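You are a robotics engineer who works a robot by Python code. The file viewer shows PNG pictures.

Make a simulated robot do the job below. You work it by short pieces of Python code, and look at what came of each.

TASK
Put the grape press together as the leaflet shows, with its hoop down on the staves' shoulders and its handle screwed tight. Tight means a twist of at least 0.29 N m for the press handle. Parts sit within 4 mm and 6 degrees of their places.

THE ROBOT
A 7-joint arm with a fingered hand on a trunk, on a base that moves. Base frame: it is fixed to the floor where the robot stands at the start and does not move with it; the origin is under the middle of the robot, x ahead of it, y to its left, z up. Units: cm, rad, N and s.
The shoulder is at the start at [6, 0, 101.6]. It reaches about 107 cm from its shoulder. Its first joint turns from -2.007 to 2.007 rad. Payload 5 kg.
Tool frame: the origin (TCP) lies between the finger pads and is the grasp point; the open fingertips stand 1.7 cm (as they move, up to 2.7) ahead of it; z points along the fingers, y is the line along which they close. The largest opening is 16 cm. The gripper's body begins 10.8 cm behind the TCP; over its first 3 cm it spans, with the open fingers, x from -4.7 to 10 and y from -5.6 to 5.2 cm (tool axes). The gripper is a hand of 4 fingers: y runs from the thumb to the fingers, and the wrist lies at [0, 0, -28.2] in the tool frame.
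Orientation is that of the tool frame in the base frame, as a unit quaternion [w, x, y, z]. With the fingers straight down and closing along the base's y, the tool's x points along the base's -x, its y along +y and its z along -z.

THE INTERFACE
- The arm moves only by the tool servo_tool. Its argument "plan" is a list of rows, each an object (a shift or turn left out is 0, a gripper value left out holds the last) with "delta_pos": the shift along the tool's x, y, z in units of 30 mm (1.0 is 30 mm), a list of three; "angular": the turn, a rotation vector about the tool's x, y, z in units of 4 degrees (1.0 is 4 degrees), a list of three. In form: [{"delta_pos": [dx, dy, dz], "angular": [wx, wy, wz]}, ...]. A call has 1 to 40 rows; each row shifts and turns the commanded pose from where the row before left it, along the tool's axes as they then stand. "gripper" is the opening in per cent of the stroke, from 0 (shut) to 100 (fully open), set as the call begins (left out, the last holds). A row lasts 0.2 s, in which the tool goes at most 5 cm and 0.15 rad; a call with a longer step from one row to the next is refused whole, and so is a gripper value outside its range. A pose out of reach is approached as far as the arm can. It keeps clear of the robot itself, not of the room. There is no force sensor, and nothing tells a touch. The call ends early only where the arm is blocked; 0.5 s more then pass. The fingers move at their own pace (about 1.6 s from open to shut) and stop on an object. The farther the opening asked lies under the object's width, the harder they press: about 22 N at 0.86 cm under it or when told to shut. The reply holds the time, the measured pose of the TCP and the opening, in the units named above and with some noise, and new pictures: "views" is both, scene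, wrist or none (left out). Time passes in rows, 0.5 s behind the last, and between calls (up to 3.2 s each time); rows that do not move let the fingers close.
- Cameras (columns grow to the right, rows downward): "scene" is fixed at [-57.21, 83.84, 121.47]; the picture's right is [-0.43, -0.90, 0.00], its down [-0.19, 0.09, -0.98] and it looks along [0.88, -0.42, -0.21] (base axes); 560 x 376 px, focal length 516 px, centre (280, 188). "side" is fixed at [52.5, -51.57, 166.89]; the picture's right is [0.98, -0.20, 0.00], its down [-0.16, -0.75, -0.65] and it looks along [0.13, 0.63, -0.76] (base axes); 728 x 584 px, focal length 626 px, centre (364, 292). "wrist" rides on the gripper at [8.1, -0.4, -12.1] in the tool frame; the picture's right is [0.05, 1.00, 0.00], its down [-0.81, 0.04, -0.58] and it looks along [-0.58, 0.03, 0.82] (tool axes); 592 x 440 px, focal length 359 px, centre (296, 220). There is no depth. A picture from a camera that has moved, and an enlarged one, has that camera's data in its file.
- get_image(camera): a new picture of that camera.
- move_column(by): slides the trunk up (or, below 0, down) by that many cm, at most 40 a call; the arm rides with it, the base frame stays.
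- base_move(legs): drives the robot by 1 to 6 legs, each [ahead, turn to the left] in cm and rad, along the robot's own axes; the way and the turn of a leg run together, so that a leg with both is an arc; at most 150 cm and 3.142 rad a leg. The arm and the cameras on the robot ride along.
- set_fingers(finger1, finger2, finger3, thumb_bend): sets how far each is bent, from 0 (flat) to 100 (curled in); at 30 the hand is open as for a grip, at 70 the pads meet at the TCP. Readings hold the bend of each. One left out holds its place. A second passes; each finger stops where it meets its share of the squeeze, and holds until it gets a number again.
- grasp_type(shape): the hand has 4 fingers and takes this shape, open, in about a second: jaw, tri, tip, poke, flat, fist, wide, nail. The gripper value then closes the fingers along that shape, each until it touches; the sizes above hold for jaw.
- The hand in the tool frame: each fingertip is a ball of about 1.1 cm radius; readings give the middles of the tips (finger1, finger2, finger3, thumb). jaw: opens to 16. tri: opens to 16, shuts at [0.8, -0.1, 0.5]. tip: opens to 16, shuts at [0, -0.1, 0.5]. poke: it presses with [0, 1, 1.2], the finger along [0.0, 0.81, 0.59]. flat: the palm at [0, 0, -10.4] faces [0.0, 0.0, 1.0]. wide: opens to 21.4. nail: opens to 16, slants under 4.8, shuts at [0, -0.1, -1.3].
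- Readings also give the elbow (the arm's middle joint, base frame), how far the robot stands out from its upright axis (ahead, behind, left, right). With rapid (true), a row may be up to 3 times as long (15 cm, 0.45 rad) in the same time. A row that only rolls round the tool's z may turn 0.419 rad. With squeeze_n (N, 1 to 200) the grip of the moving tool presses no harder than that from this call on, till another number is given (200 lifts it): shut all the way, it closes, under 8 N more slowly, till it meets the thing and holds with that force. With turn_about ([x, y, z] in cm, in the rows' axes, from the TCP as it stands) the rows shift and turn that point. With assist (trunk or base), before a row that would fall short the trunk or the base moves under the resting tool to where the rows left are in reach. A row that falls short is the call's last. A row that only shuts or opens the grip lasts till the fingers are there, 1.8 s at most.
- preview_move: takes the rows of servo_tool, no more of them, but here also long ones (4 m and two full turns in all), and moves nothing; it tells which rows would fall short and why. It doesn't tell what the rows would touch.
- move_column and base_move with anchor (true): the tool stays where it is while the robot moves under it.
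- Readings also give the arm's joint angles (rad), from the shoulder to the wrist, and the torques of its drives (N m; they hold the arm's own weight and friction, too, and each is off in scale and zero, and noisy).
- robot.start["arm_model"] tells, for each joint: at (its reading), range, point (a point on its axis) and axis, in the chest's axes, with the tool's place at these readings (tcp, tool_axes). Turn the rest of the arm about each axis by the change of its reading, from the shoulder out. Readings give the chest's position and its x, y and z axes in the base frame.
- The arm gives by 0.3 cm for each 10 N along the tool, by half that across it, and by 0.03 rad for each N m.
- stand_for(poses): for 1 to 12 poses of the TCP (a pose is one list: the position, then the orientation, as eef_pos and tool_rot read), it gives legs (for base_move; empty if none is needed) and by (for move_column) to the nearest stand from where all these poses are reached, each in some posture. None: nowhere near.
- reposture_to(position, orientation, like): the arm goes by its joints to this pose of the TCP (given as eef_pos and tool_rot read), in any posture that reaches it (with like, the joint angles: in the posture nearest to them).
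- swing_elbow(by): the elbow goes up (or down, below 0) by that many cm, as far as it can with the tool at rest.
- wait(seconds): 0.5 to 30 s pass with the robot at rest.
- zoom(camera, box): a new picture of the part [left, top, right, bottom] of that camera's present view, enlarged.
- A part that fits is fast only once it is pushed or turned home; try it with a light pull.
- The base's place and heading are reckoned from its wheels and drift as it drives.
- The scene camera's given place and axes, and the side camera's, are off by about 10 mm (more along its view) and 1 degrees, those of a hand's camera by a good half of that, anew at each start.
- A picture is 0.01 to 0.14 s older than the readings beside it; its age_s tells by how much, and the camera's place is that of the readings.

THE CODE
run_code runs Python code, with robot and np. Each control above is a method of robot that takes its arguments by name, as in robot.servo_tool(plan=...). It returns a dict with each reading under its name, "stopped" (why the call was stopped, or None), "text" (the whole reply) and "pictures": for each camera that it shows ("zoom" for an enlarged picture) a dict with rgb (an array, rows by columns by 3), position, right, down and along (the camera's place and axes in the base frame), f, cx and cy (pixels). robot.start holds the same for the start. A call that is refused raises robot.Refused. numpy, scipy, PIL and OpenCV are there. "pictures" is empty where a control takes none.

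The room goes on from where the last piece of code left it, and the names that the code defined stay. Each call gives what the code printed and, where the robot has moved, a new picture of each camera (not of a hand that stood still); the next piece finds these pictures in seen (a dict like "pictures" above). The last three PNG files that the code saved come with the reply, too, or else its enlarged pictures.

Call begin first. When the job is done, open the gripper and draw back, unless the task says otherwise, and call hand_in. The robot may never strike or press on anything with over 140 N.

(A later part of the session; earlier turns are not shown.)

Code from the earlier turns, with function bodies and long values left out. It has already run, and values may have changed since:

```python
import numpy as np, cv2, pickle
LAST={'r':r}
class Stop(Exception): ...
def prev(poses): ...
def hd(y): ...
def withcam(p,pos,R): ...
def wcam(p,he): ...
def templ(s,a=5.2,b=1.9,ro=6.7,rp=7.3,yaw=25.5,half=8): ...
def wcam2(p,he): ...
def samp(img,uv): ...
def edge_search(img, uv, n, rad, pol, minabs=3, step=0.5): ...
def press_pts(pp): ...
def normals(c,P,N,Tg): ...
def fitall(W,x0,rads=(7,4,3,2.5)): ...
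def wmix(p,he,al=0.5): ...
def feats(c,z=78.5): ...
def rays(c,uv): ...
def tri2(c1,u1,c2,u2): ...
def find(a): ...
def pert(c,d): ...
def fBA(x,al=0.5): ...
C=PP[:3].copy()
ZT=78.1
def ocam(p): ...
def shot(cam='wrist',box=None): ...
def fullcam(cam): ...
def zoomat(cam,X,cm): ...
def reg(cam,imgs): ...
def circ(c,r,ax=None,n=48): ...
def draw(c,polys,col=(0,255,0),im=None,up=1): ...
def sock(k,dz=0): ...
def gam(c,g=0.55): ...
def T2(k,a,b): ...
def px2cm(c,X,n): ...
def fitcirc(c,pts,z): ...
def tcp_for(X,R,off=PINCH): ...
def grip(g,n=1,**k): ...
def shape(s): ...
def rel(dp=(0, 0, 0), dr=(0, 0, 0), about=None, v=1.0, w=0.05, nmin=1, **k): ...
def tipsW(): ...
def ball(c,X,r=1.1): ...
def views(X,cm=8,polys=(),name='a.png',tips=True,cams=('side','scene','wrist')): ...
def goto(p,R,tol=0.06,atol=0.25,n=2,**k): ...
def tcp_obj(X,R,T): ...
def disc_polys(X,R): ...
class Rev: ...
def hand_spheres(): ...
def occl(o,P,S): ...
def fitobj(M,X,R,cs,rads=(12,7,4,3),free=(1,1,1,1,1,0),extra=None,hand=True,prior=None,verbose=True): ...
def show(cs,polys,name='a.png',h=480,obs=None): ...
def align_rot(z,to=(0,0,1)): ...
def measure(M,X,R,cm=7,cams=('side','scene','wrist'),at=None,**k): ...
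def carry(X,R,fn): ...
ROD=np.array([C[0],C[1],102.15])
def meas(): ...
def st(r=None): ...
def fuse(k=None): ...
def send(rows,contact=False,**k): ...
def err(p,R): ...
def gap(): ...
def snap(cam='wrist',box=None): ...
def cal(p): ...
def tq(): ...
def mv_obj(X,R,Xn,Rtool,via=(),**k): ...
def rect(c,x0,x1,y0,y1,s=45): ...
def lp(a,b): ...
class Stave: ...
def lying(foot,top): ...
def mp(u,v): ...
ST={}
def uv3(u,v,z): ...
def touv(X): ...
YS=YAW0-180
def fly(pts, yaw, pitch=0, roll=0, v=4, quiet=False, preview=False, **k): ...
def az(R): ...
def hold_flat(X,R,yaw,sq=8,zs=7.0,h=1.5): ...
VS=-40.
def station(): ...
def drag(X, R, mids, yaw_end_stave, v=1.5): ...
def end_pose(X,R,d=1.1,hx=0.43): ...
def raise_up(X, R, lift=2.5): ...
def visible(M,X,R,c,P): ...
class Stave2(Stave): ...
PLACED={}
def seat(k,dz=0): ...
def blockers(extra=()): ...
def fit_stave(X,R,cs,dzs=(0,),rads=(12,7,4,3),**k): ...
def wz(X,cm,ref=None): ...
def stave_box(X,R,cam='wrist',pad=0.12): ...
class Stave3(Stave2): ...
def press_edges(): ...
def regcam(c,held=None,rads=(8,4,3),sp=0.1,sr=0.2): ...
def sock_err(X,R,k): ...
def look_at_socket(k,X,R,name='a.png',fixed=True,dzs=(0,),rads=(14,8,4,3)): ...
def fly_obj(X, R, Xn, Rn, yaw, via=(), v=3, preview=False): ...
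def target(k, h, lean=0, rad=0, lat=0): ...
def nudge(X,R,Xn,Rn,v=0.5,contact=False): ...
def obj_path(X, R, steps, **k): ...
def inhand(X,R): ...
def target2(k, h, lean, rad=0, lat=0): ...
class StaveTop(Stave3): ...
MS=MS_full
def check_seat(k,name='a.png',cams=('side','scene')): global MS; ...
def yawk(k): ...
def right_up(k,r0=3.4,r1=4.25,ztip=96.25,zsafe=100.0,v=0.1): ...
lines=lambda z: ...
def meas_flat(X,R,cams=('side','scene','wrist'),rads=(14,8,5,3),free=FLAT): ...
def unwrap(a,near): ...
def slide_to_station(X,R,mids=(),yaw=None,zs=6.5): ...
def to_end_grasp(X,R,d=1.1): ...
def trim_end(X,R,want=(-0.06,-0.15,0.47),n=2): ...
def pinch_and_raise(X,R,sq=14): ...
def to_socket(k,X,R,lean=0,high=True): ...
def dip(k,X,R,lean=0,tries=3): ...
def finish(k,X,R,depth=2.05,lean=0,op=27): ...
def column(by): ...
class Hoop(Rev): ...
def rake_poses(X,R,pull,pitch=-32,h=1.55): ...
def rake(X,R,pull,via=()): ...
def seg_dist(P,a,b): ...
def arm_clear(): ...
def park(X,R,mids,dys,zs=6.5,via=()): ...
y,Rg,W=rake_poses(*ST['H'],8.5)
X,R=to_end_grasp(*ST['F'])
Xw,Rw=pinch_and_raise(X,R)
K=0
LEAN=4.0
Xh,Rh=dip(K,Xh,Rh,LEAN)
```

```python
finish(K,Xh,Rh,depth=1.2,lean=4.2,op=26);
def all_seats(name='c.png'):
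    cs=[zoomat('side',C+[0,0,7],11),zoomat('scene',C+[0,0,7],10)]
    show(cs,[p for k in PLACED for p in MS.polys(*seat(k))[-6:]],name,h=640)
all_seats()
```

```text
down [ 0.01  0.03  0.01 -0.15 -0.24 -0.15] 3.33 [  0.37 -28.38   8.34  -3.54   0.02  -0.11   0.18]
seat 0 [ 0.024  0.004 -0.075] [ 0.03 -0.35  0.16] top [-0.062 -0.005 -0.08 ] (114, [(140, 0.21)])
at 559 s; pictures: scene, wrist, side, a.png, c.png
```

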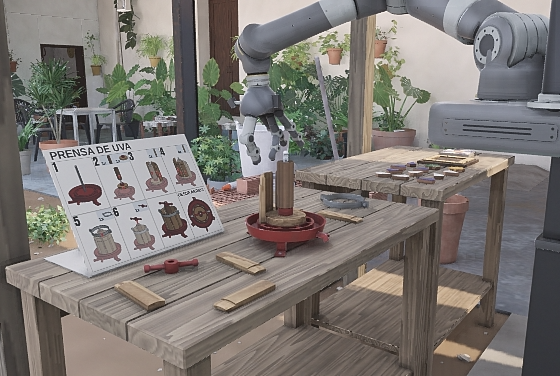

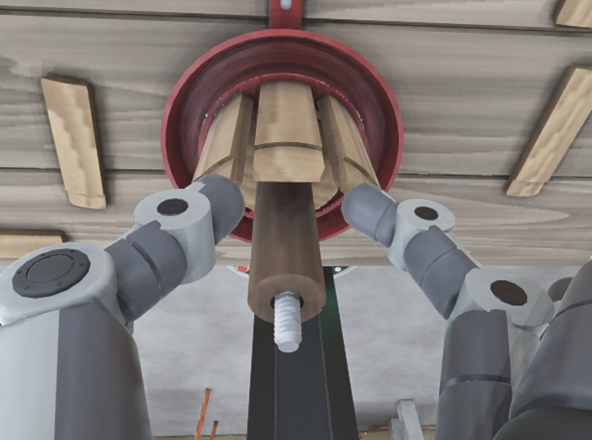

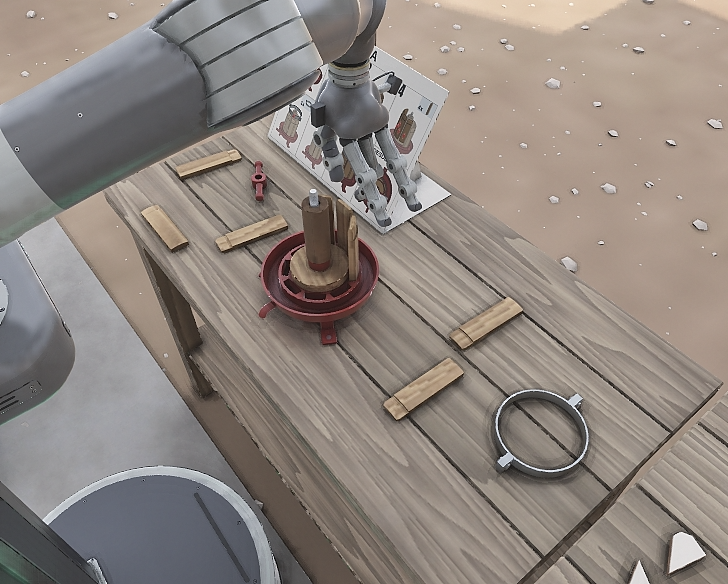

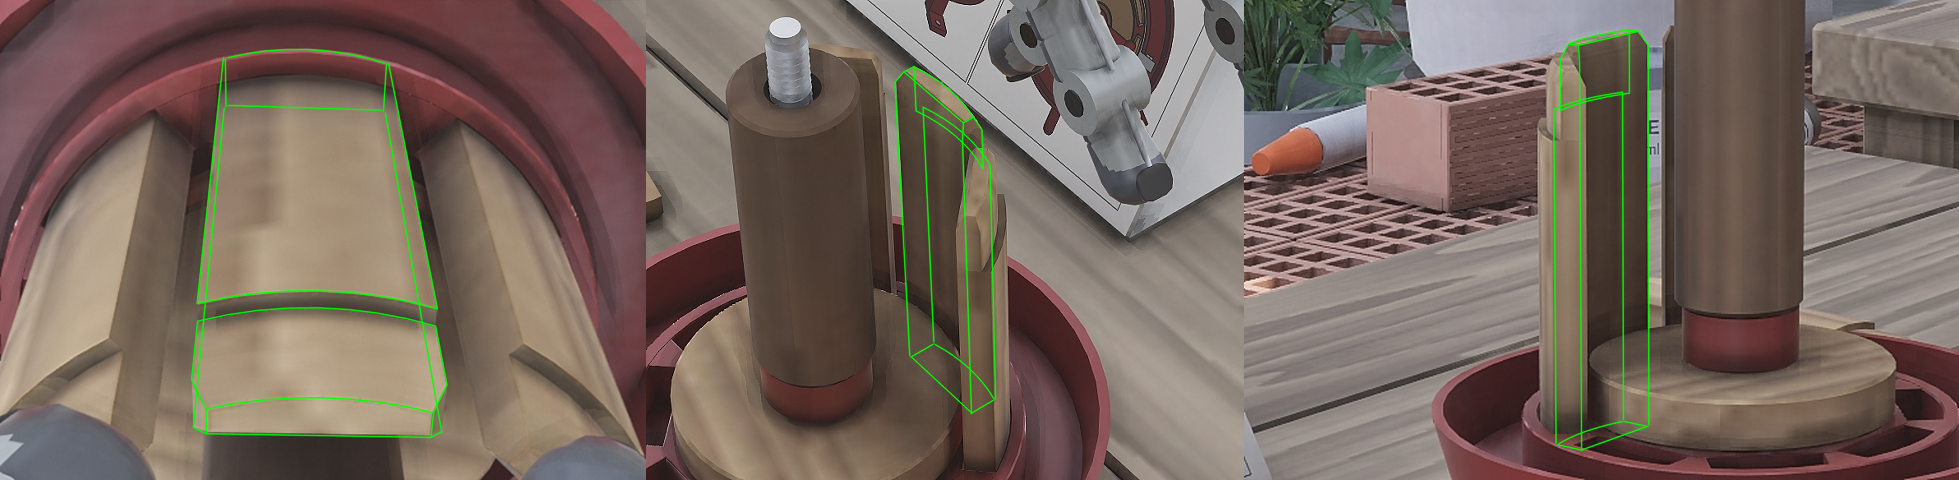

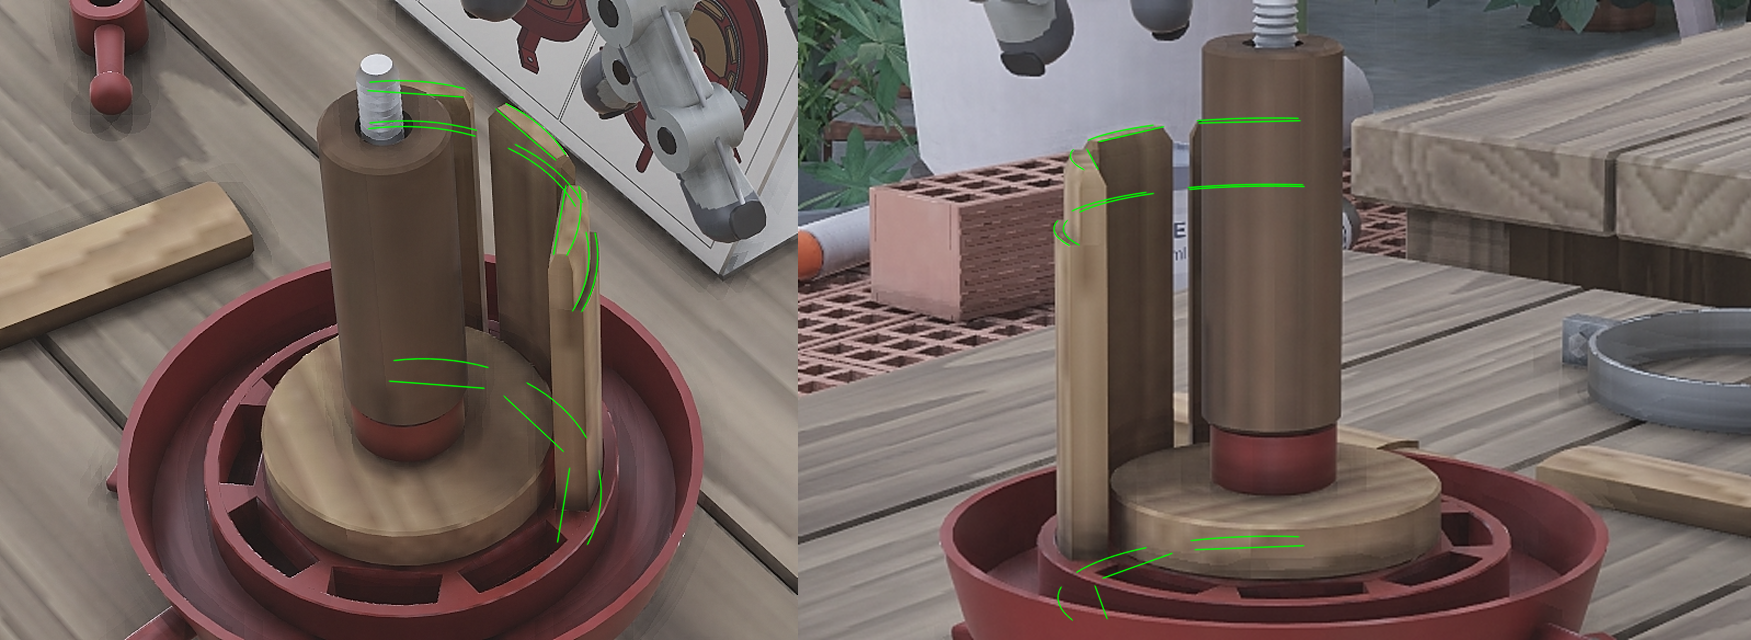

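```python
def leave_press(to,yaw):
    p=st()[0];fly([np.r_[p[:2],108],uv3(to[0],-22 if to[1]<0 else 12,108),uv3(*to)],yaw)
leave_press((62,-33,95),YS);shape('jaw');grip(30)
X,R=slide_to_station(*ST['G'])
X,R=to_end_grasp(X,R);trim_end(X,R,n=3)
Xw,Rw=pinch_and_raise(X,R)
K=6
Xh,Rh=to_socket(K,Xw,Rw,LEAN)
Xh,Rh=dip(K,Xh,Rh,LEAN)
views(st()[0],4,[],'c.png',tips=False);
```

```text
at [ 61.999 -33.079  95.04 ] gap [ 0.03 -0.06  0.03 -0.2  -0.05  0.04] q [ 1.25  1.22  1.2   1.83  2.22 -1.35 -0.76] w 4.1 cz 126.52
flat [ 64.457 -32.782  78.1  ] -154.91 (154, [(131, 0.4), (127, 0.98)])
held 3.18 [ 2.67  2.6   2.53 -2.82] [-0.11 -0.11  0.24  0.15  0.06  0.08]
at [ 54.174 -40.055  80.38 ] gap [ 0.04  0.05  0.31  0.23 -0.22 -0.2 ] q [ 1.38  1.41  0.99  1.86  1.84 -1.15 -0.83] w 3.12 cz 126.66
width 3.12
flat [ 53.808 -40.061  78.1  ] -154.85 (248, [(77, 0.49), (166, 0.33), (97, 0.7)])
at [ 47.99  -39.987  80.36 ] gap [ 0.2   0.13  0.29  0.16 -0.43 -0.05] q [ 1.52  1.37  0.96  2.02  1.74 -1.11 -0.84] w 3.11 cz 126.64
flat [ 47.462 -39.901  78.178] -153.13 (323, [(189, 0.12), (196, 0.28)])
at [ 54.64 -17.04  78.53] err [-0.039 -0.018 -0.008] [ 0.18 -0.04 -0.05] q [ 1.7   1.72  0.09  1.76 -1.12 -1.74  1.77] w 5.32 cz 126.52
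inhand [-0.243 -0.005  0.352] [ 2.6 -0.1 -0.1] (129, [(172, 0.24)])
inhand [-0.042 -0.137  0.419] [ 2.5 -0.2 -0.2] (129, [(171, 0.21)])
pinch 3.34 [-0.03, 2.65, 0.66] [0.05, -2.95, 0.44]
up 3.34 [-0.112  0.04   0.513] [ 3.5 -0.5 -0.2] (129, [(169, 0.38)])
wrist [1.708 0.103 2.612] [ 0.08  3.54 -0.04] (131, [(168, 0.38)]) (94, 0.51, array([ 0.06, -0.01, -0.  ]), array([-0.03, -0.11,  0.  ]))
wrist [ 0.262 -0.     2.16 ] [0.03 4.03 0.01] (128, [(166, 0.32)]) (137, 0.4, array([ 0.08,  0.01, -0.05]), array([-0.05, -0.1 ,  0.06]))
wrist [-0.063 -0.064  1.01 ] [-0.14  4.28 -0.03] (127, [(164, 0.33)]) (131, 0.46, array([0.01, 0.04, 0.03]), array([ 0.08, -0.02,  0.07]))
wrist [-0.014  0.009  0.266] [ 0.07  4.08 -0.14] (132, [(164, 0.35)]) (125, 0.39, array([ 0.  ,  0.02, -0.02]), array([ 0.05, -0.06, -0.01]))
wrist [ 0.042  0.035 -0.493] [0.05 3.37 0.33] (122, [(149, 0.33)]) (107, 0.38, array([0.02, 0.01, 0.02]), array([ 0.02, -0.08,  0.23]))
dip [ 0.04 -0.04 -0.04  0.08  0.13  0.26] 3.34 [-0.121 -0.007  0.527]
at 612 s; pictures: scene, wrist, side, b.png, a.png, c.png
```

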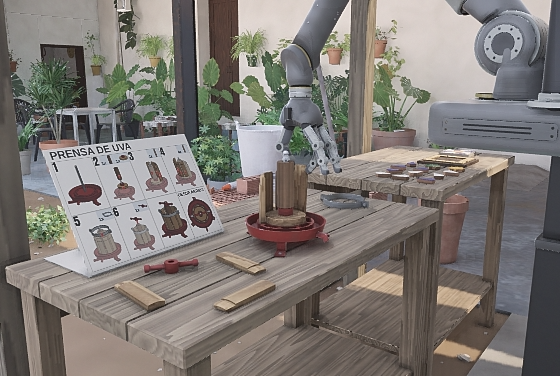

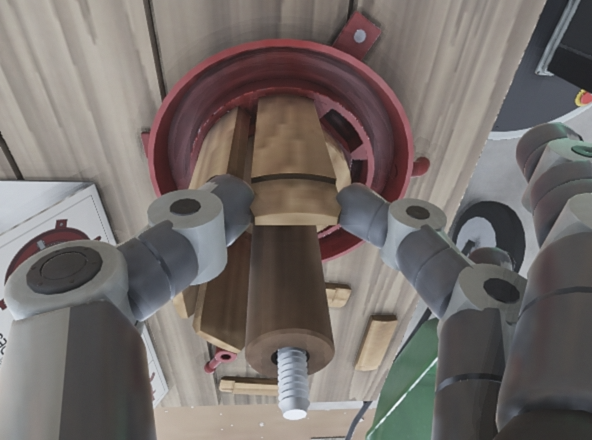

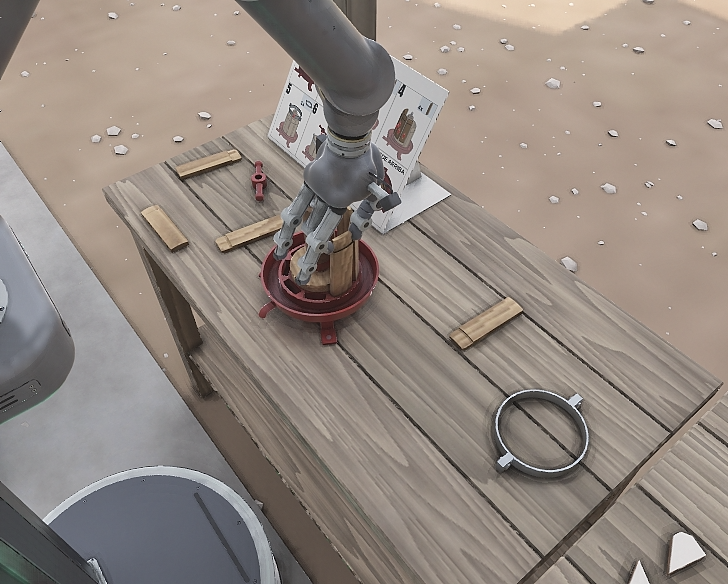

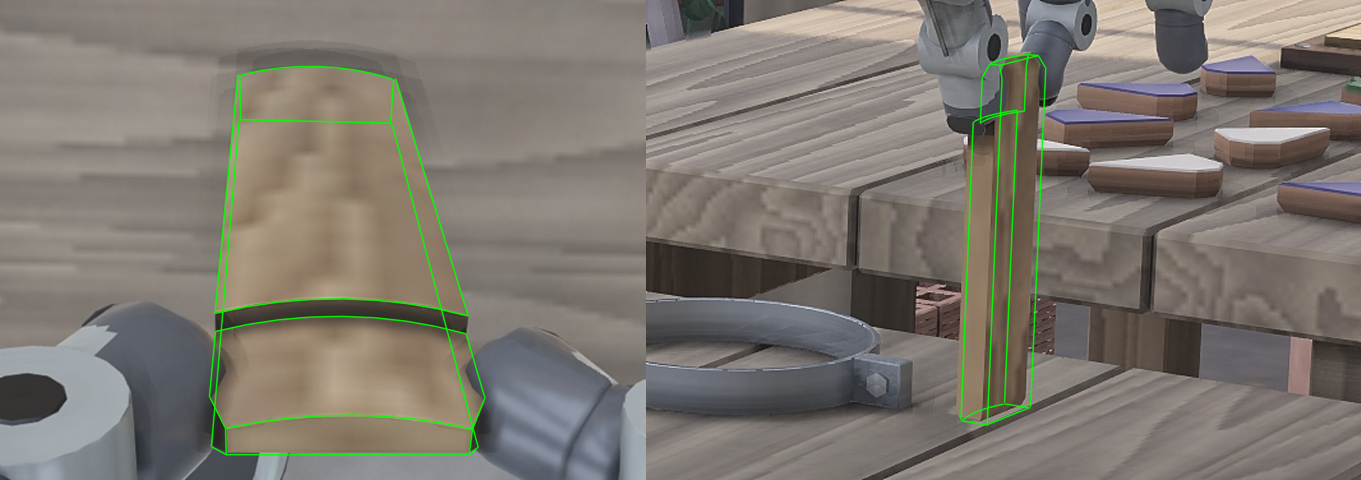

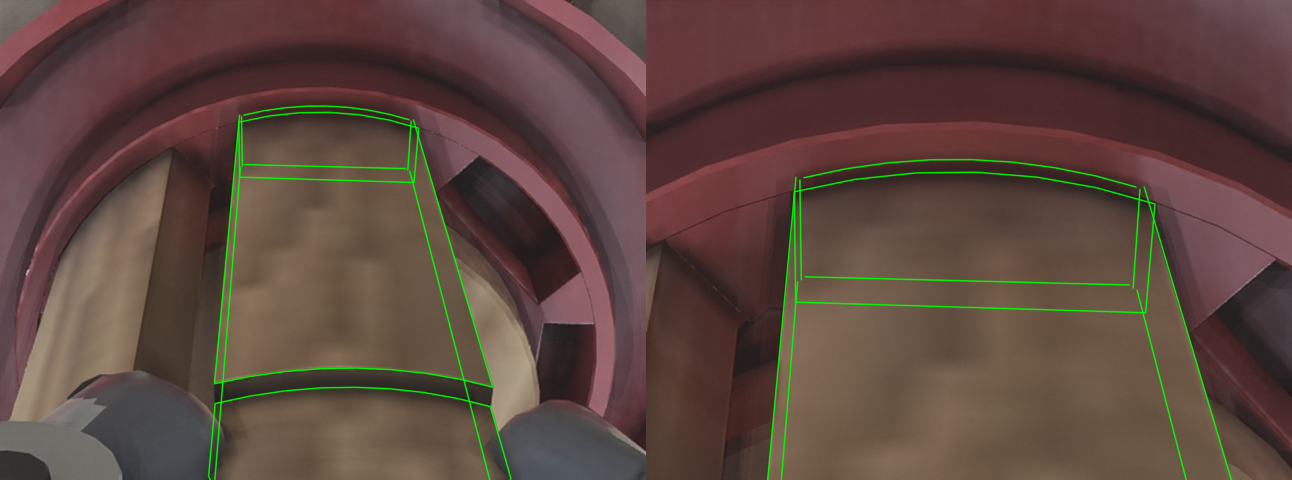

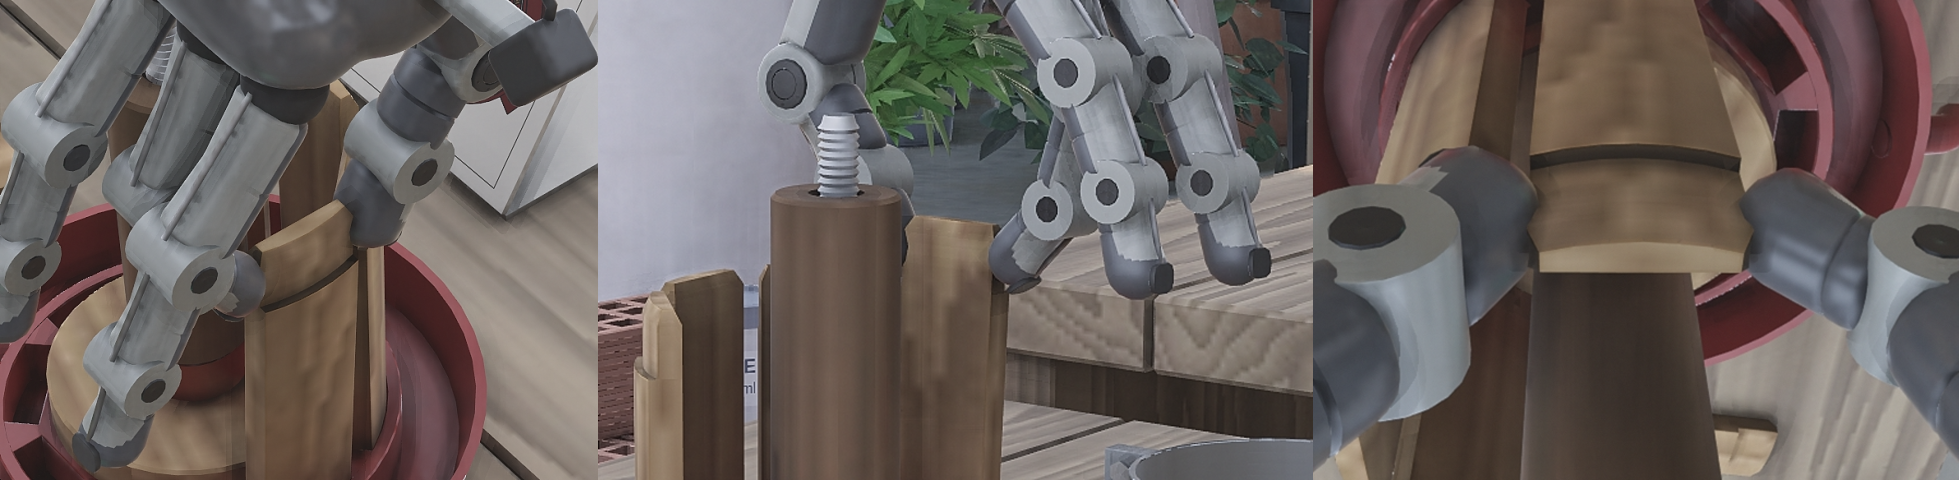

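```python
finish(K,Xh,Rh,depth=1.25,lean=3.8,op=26);all_seats();print(LAST['r']['joint angles'])
```

```text
down [ 0.15  0.08  0.08 -0.3  -0.12  0.08] 3.34 [  0.95 -27.15   0.01  -5.28   0.09   0.25   0.17]
seat 6 [ 0.036  0.008 -0.099] [ 0.21 -0.44 -0.02] top [-0.073 -0.043 -0.105] (115, [(139, 0.25)])
[0.007, 0.602, -0.038, 1.855, -0.106, 0.885, 2.749]
at 618 s; pictures: scene, wrist, side, a.png, c.png
```

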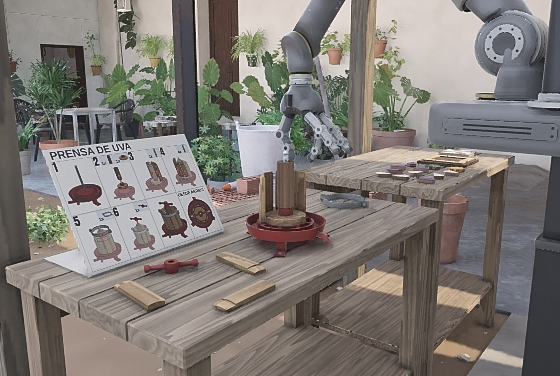

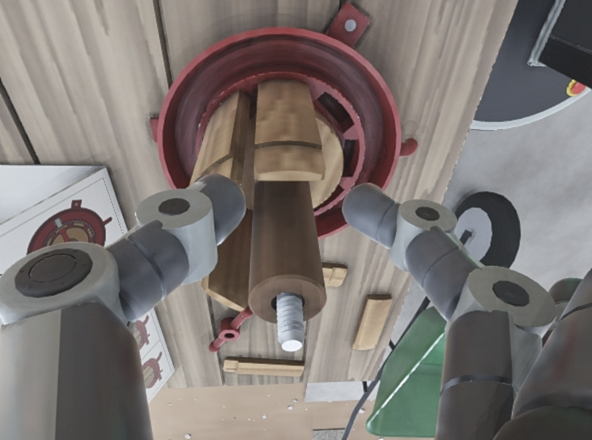

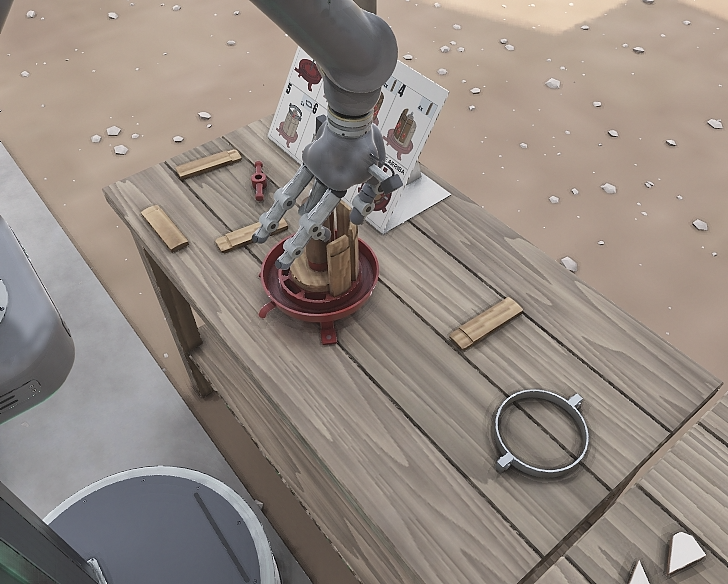

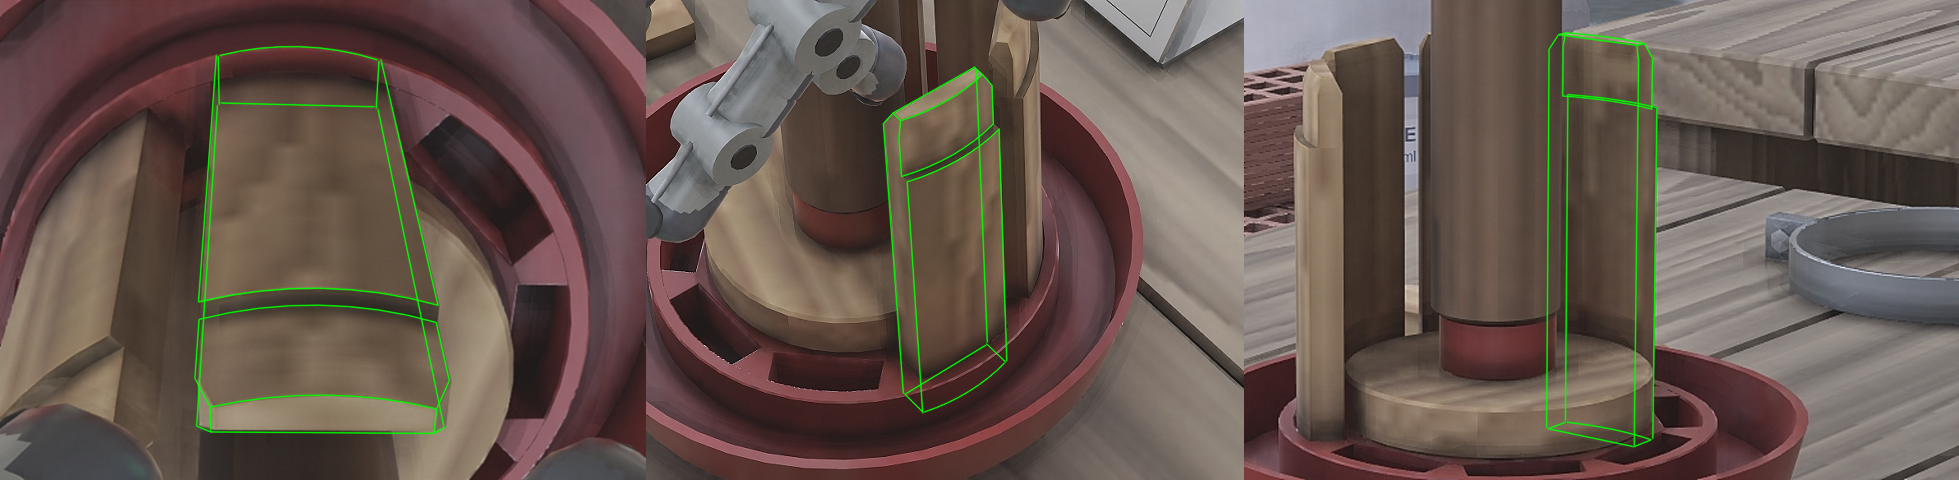

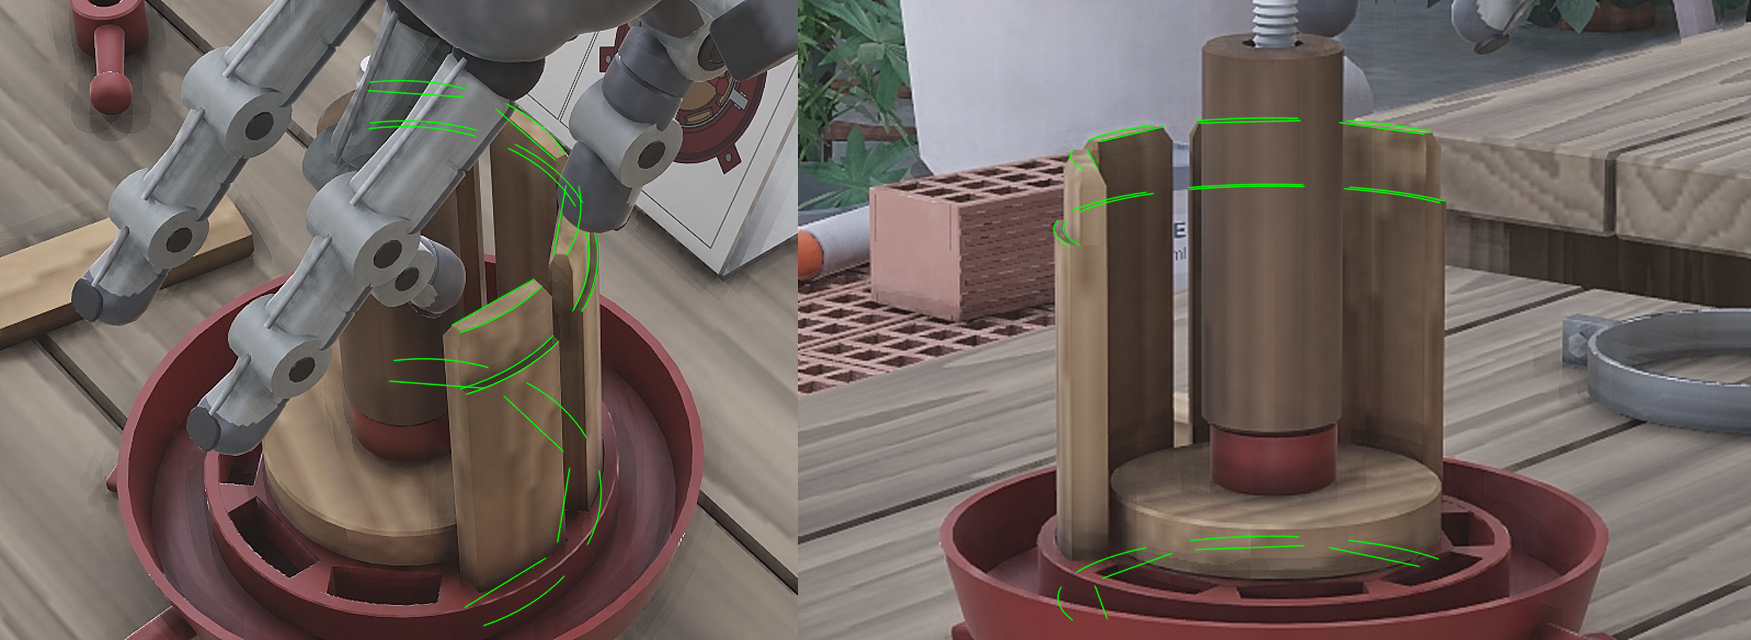

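```python
leave_press((74,-30,95),YS);shape('jaw');grip(30)
X,R=slide_to_station(*ST['H'],mids=[uv3(66,-34,0)])
X,R=to_end_grasp(X,R);trim_end(X,R,n=3)
Xw,Rw=pinch_and_raise(X,R);print(LAST['r']['joint angles'])
K=5
Xh,Rh=to_socket(K,Xw,Rw,LEAN);print(LAST['r']['joint angles'])
Xh,Rh=dip(K,Xh,Rh,LEAN)
views(st()[0],4,[],'c.png',tips=False);
```

```text
at [ 74.108 -30.118  95.07 ] gap [ 0.13 -0.05  0.06 -0.1  -0.02 -0.06] q [ 0.42  0.91  0.2   1.43 -0.47  0.96  1.14] w 4.13 cz 126.57
flat [ 82.085 -29.804  78.1  ] -156.79 (105, [(145, 1.0), (131, 1.43)])
held 3.23 [ 2.59  2.6   2.55 -2.92] [ 0.04 -0.08  0.08 -0.07  0.18  0.08]
at [ 54.183 -40.149  80.33 ] gap [ 0.11 -0.02  0.25  0.06 -0.49 -0.06] q [ 0.67  0.98  0.1   1.86 -0.5   0.34  1.24] w 3.2 cz 126.57
width 3.2
flat [ 53.614 -39.997  78.1  ] -152.66 (227, [(94, 0.5), (165, 0.87), (105, 0.59)])
at [ 48.092 -40.05   80.24 ] gap [ 0.13  0.11  0.16  0.03 -0.38  0.24] q [ 0.71  0.94  0.06  2.01 -0.49  0.2   1.24] w 3.21 cz 126.57
flat [ 47.469 -39.93   78.173] -152.22 (330, [(181, 0.08), (196, 0.27)])
at [ 54.79 -17.24  78.63] err [ 0.042 -0.103  0.097] [ 0.04 -0.16  0.04] q [ 1.7   1.72  0.1   1.75 -1.14 -1.73  1.78] w 5.37 cz 126.48
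inhand [-0.324 -0.062  0.245] [ 2.5 -0.2 -0.1] (123, [(171, 0.32)])
inhand [-0.063 -0.103  0.5  ] [ 2.5 -0.3 -0.1] (126, [(175, 0.3)])
pinch 3.28 [0.02, 2.63, 0.66] [-0.04, -2.79, 0.44]
up 3.27 [-0.131  0.093  0.486] [ 3.2 -0.6 -0.1] (125, [(167, 0.39)])
[1.169, 0.808, 0.735, 1.948, -1.115, 0.838, 1.431]
wrist [1.647 0.092 2.629] [ 0.02  3.8  -0.05] (129, [(168, 0.26)]) (88, 0.39, array([-0.  , -0.05,  0.06]), array([-0.04, -0.05, -0.01]))
[1.033, 1.023, 1.276, 2.114, -1.461, 1.18, -1.84]
wrist [0.362 0.016 2.148] [-0.03  3.85 -0.01] (134, [(164, 0.27)]) (126, 0.3, array([ 0.02, -0.05,  0.01]), array([-0.06, -0.01, -0.04]))
wrist [-0.014  0.006  1.018] [ 0.04  4.18 -0.01] (134, [(160, 0.27)]) (124, 0.32, array([ 0.08, -0.08,  0.03]), array([-0.01, -0.07, -0.02]))
wrist [-0.16   0.134  0.38 ] [0.12 4.15 0.01] (131, [(163, 0.24)]) (123, 0.35, array([ 0.08, -0.05,  0.08]), array([-0.  , -0.2 , -0.01]))
wrist [ 0.135 -0.026  0.022] [ 0.07  3.46 -0.01] (131, [(158, 0.31)]) (107, 0.33, array([ 0.06, -0.05,  0.35]), array([-0.01, -0.26,  0.05]))
dip [ 0.2   0.02  0.48 -0.12 -0.1  -0.11] 3.28 [-0.104 -0.035 -0.087]
wrist [ 0.138 -0.022  0.286] [0.09 3.63 0.02] (127, [(165, 0.27)]) (108, 0.39, array([ 0.05, -0.06,  0.02]), array([-0.1 , -0.25,  0.03]))
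wrist [-0.068 -0.022 -0.449] [0.22 3.84 0.16] (118, [(158, 0.37)]) (113, 0.41, array([ 0.04, -0.04,  0.05]), array([-0.03, -0.22,  0.12]))
dip [ 0.09 -0.11  0.02 -0.05 -0.31 -0.03] 3.27 [-0.089  0.007  0.452]
at 678 s; pictures: scene, wrist, side, b.png, a.png, c.png
```

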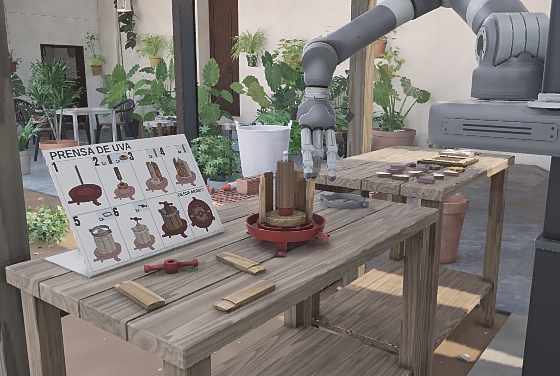

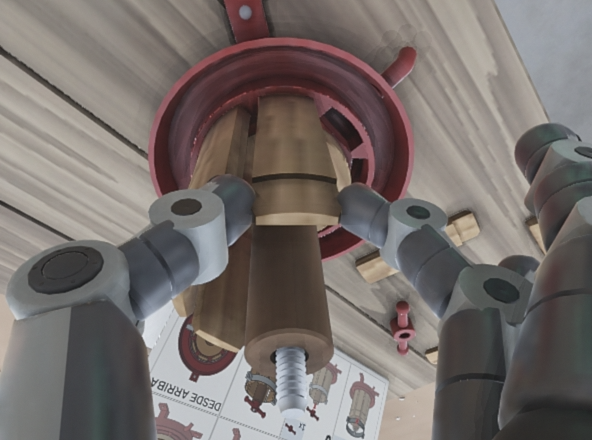

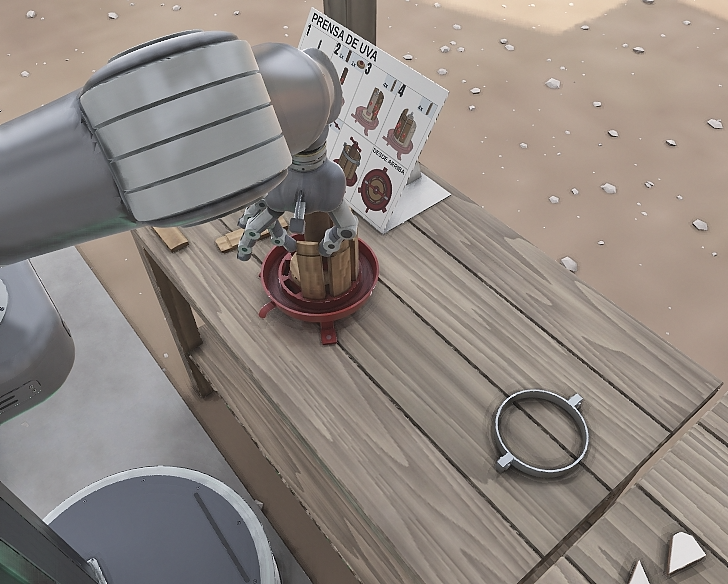

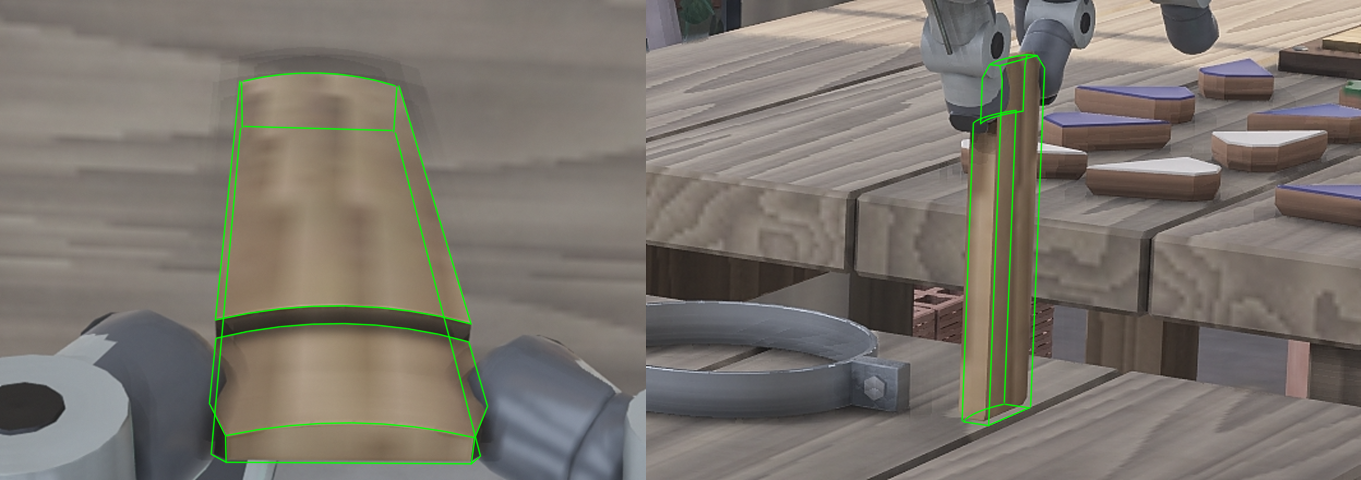

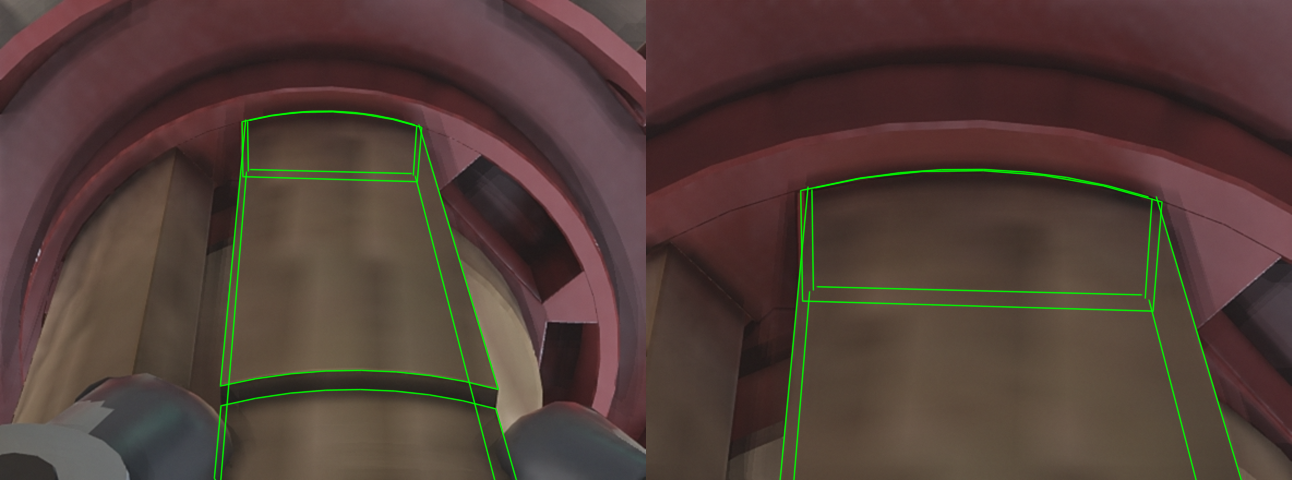

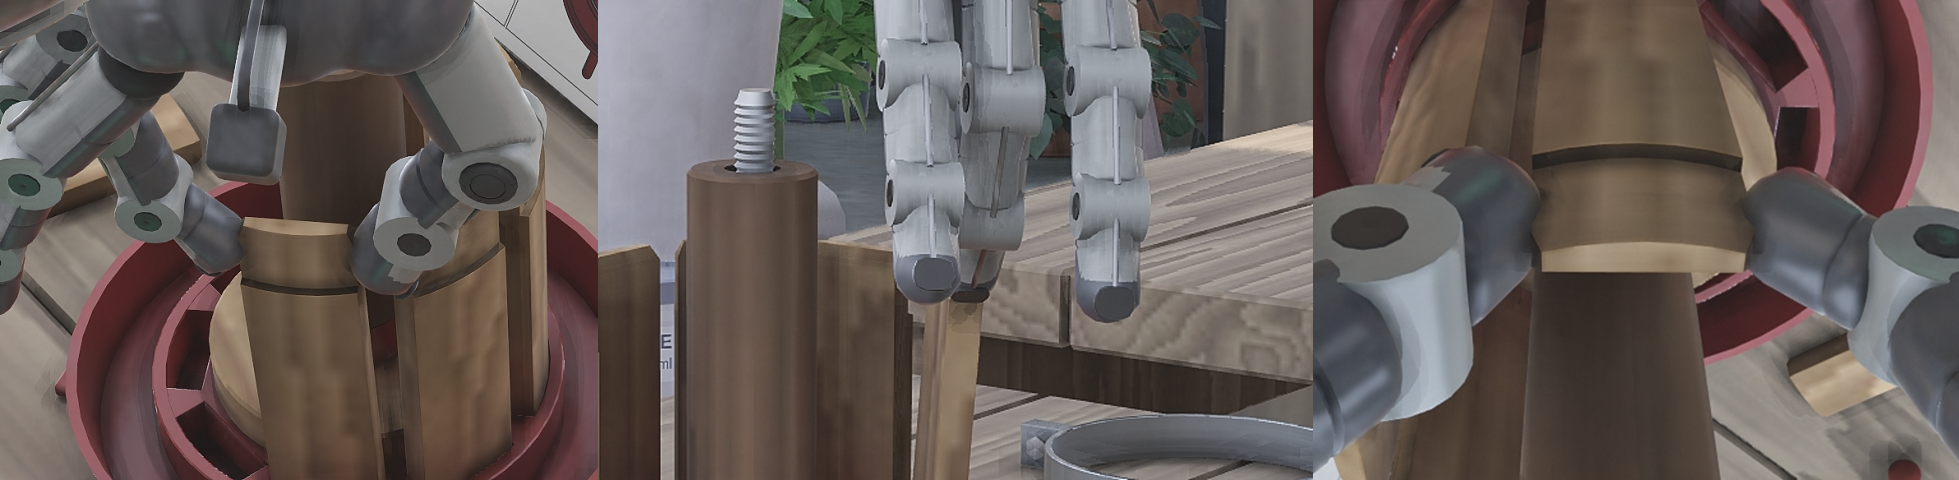

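```python
finish(K,Xh,Rh,depth=1.25,lean=4.0,op=26);all_seats();print(LAST['r']['joint angles'])
```

```text
down [ 0.   -0.05 -0.11 -0.08  0.24 -0.1 ] 3.27 [  0.61 -22.32   8.31  -1.93   0.23  -0.12   0.1 ]
seat 5 [-0.002 -0.008 -0.167] [ 0.19 -0.51  0.05] top [-0.128 -0.056 -0.174] (117, [(138, 0.3)])
[1.002, 1.033, 1.274, 2.082, -1.45, 1.185, -1.841]
at 684 s; pictures: scene, wrist, side, a.png, c.png
```

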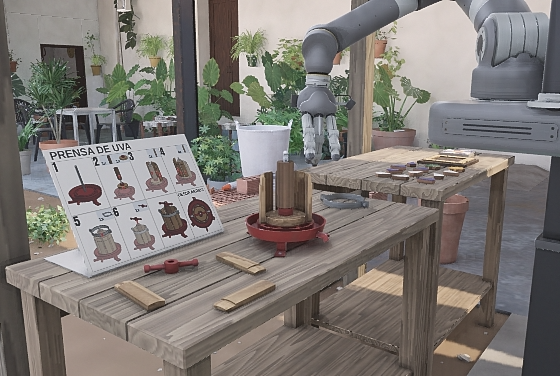

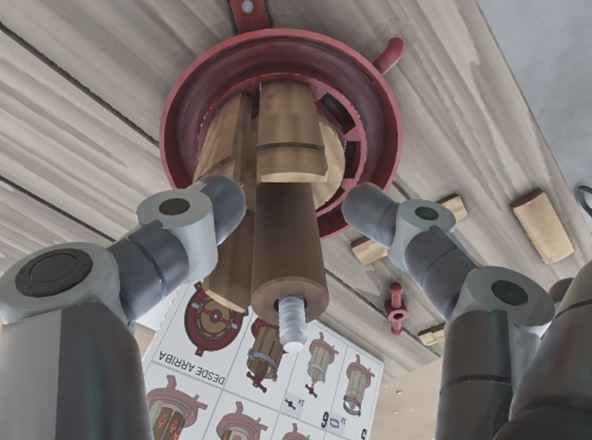

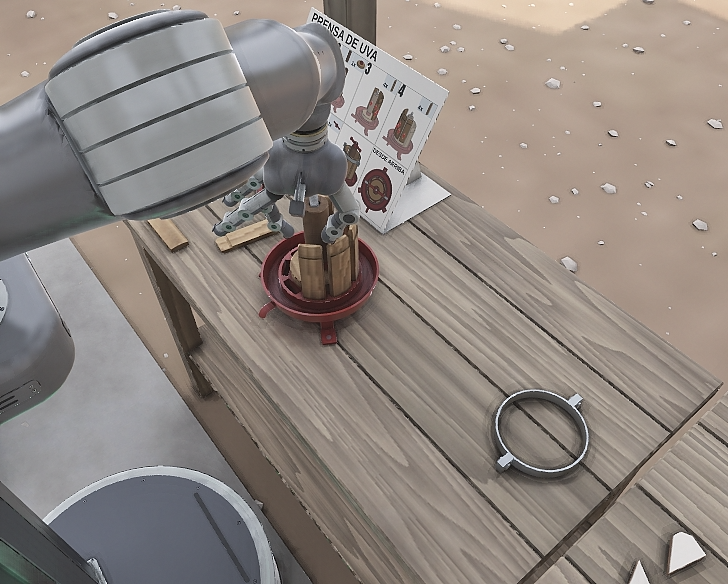

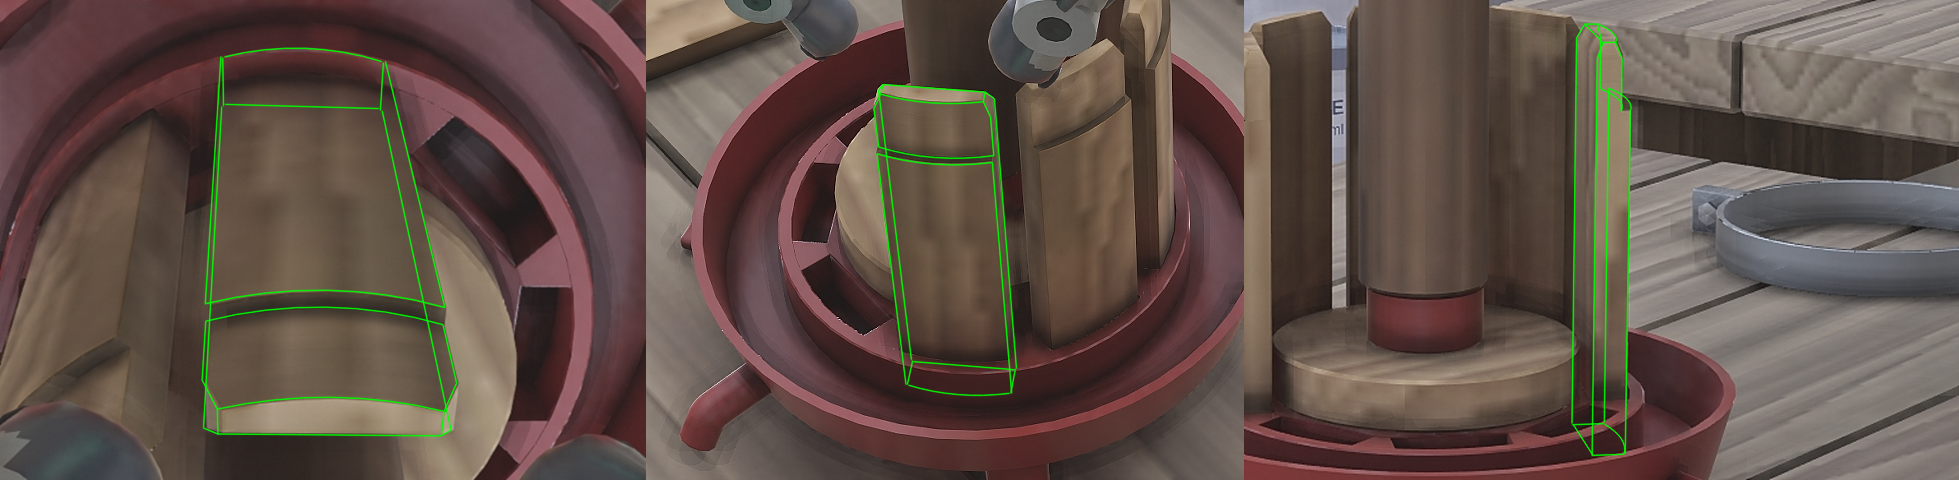

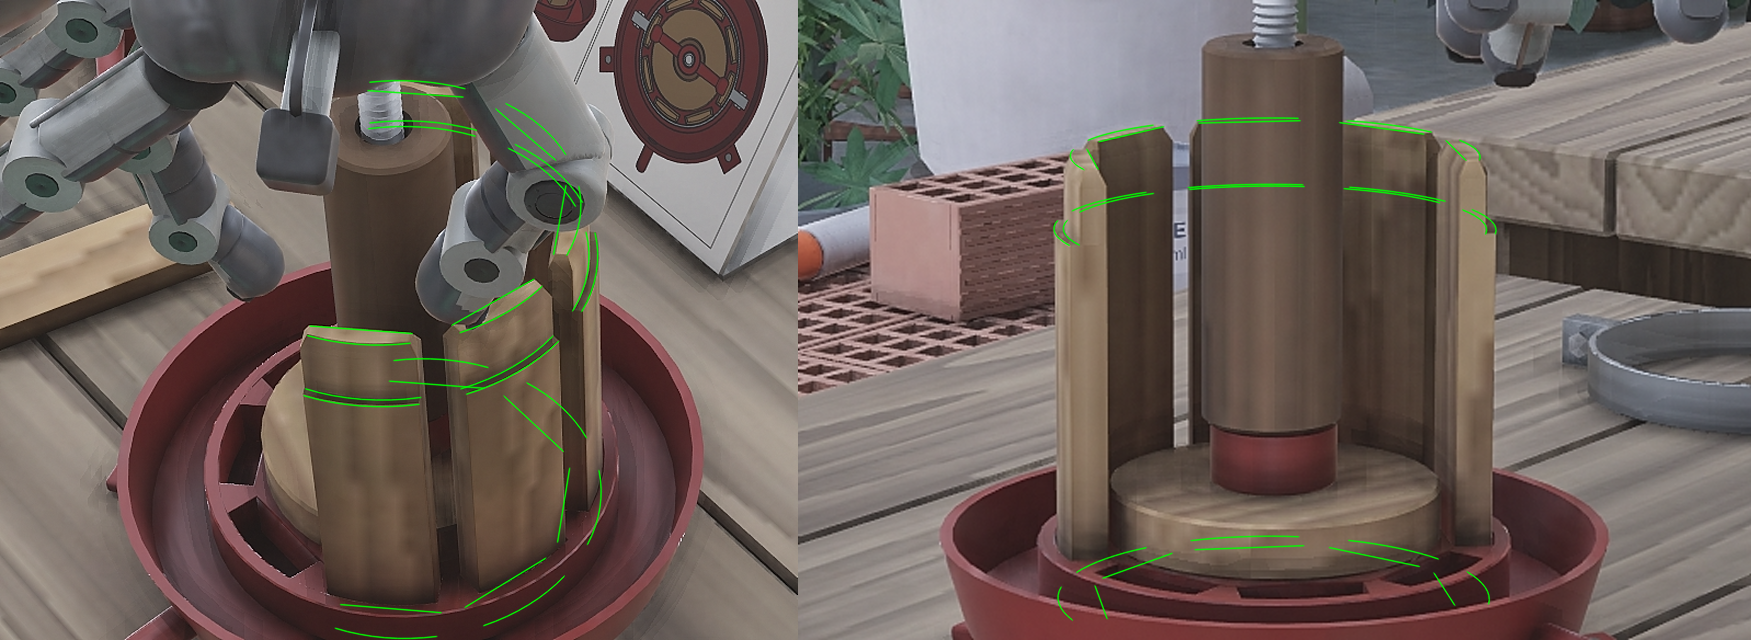

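```python
p=st()[0];fly([np.r_[p[:2],108],uv3(58,-2,110)],0);arm_clear()
r=robot.swing_elbow(by=25);LAST['r']=r;print(r['stopped'],r['joint angles'],gap());arm_clear()
X,R=ST['C'];mid=X+R[:,2]*6.5;yaw=unwrap(az(R),-150)
print(fly([uv3(58,16,108),np.r_[mid[:2],100],np.r_[mid[:2],86]],yaw,preview=True))
fly([uv3(58,16,108),np.r_[mid[:2],104]],yaw);arm_clear()
shape('jaw');grip(30)
fly([np.r_[mid[:2],88]],yaw);arm_clear()
```

```text
at [ 57.985  -2.022 110.13 ] gap [-0.   -0.02  0.11 -0.1   0.   -0.2 ] q [ 0.85  0.78  1.39  2.06 -1.25  1.31 -0.53] w 4.0 cz 126.55
forearm to rod top 36.7 elbow [ 33.897 -29.586 153.45 ] wrist [ 58.001  -1.996 138.216]
None [0.37, 0.344, 0.667, 2.058, -0.545, 0.972, -0.923] [ 0.04  0.01  0.07  0.01 -0.11  0.14]
forearm to rod top 36.7 elbow [ 29.23  -13.936 161.8  ] wrist [ 58.001  -1.996 138.216]
every row is in reach
at [ 62.75   15.395 103.89 ] gap [ 0.04 -0.01 -0.1  -0.23  0.17  0.26] q [-0.44  0.59  0.1   1.75 -0.32  0.95  2.02] w 4.0 cz 126.34
forearm to rod top 36.3 elbow [ 35.865  -0.336 156.38 ] wrist [ 62.738  15.425 132.186]
at [62.715 15.435 87.96 ] gap [-0.01  0.01 -0.04 -0.23  0.17 -0.05] q [-0.45  0.88  0.07  1.72 -0.27  0.63  2.14] w 4.74 cz 126.38
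forearm to rod top 24.8 elbow [ 42.6     3.447 147.91 ] wrist [ 62.733  15.43  116.195]
at 701 s; pictures: scene, wrist, side
```

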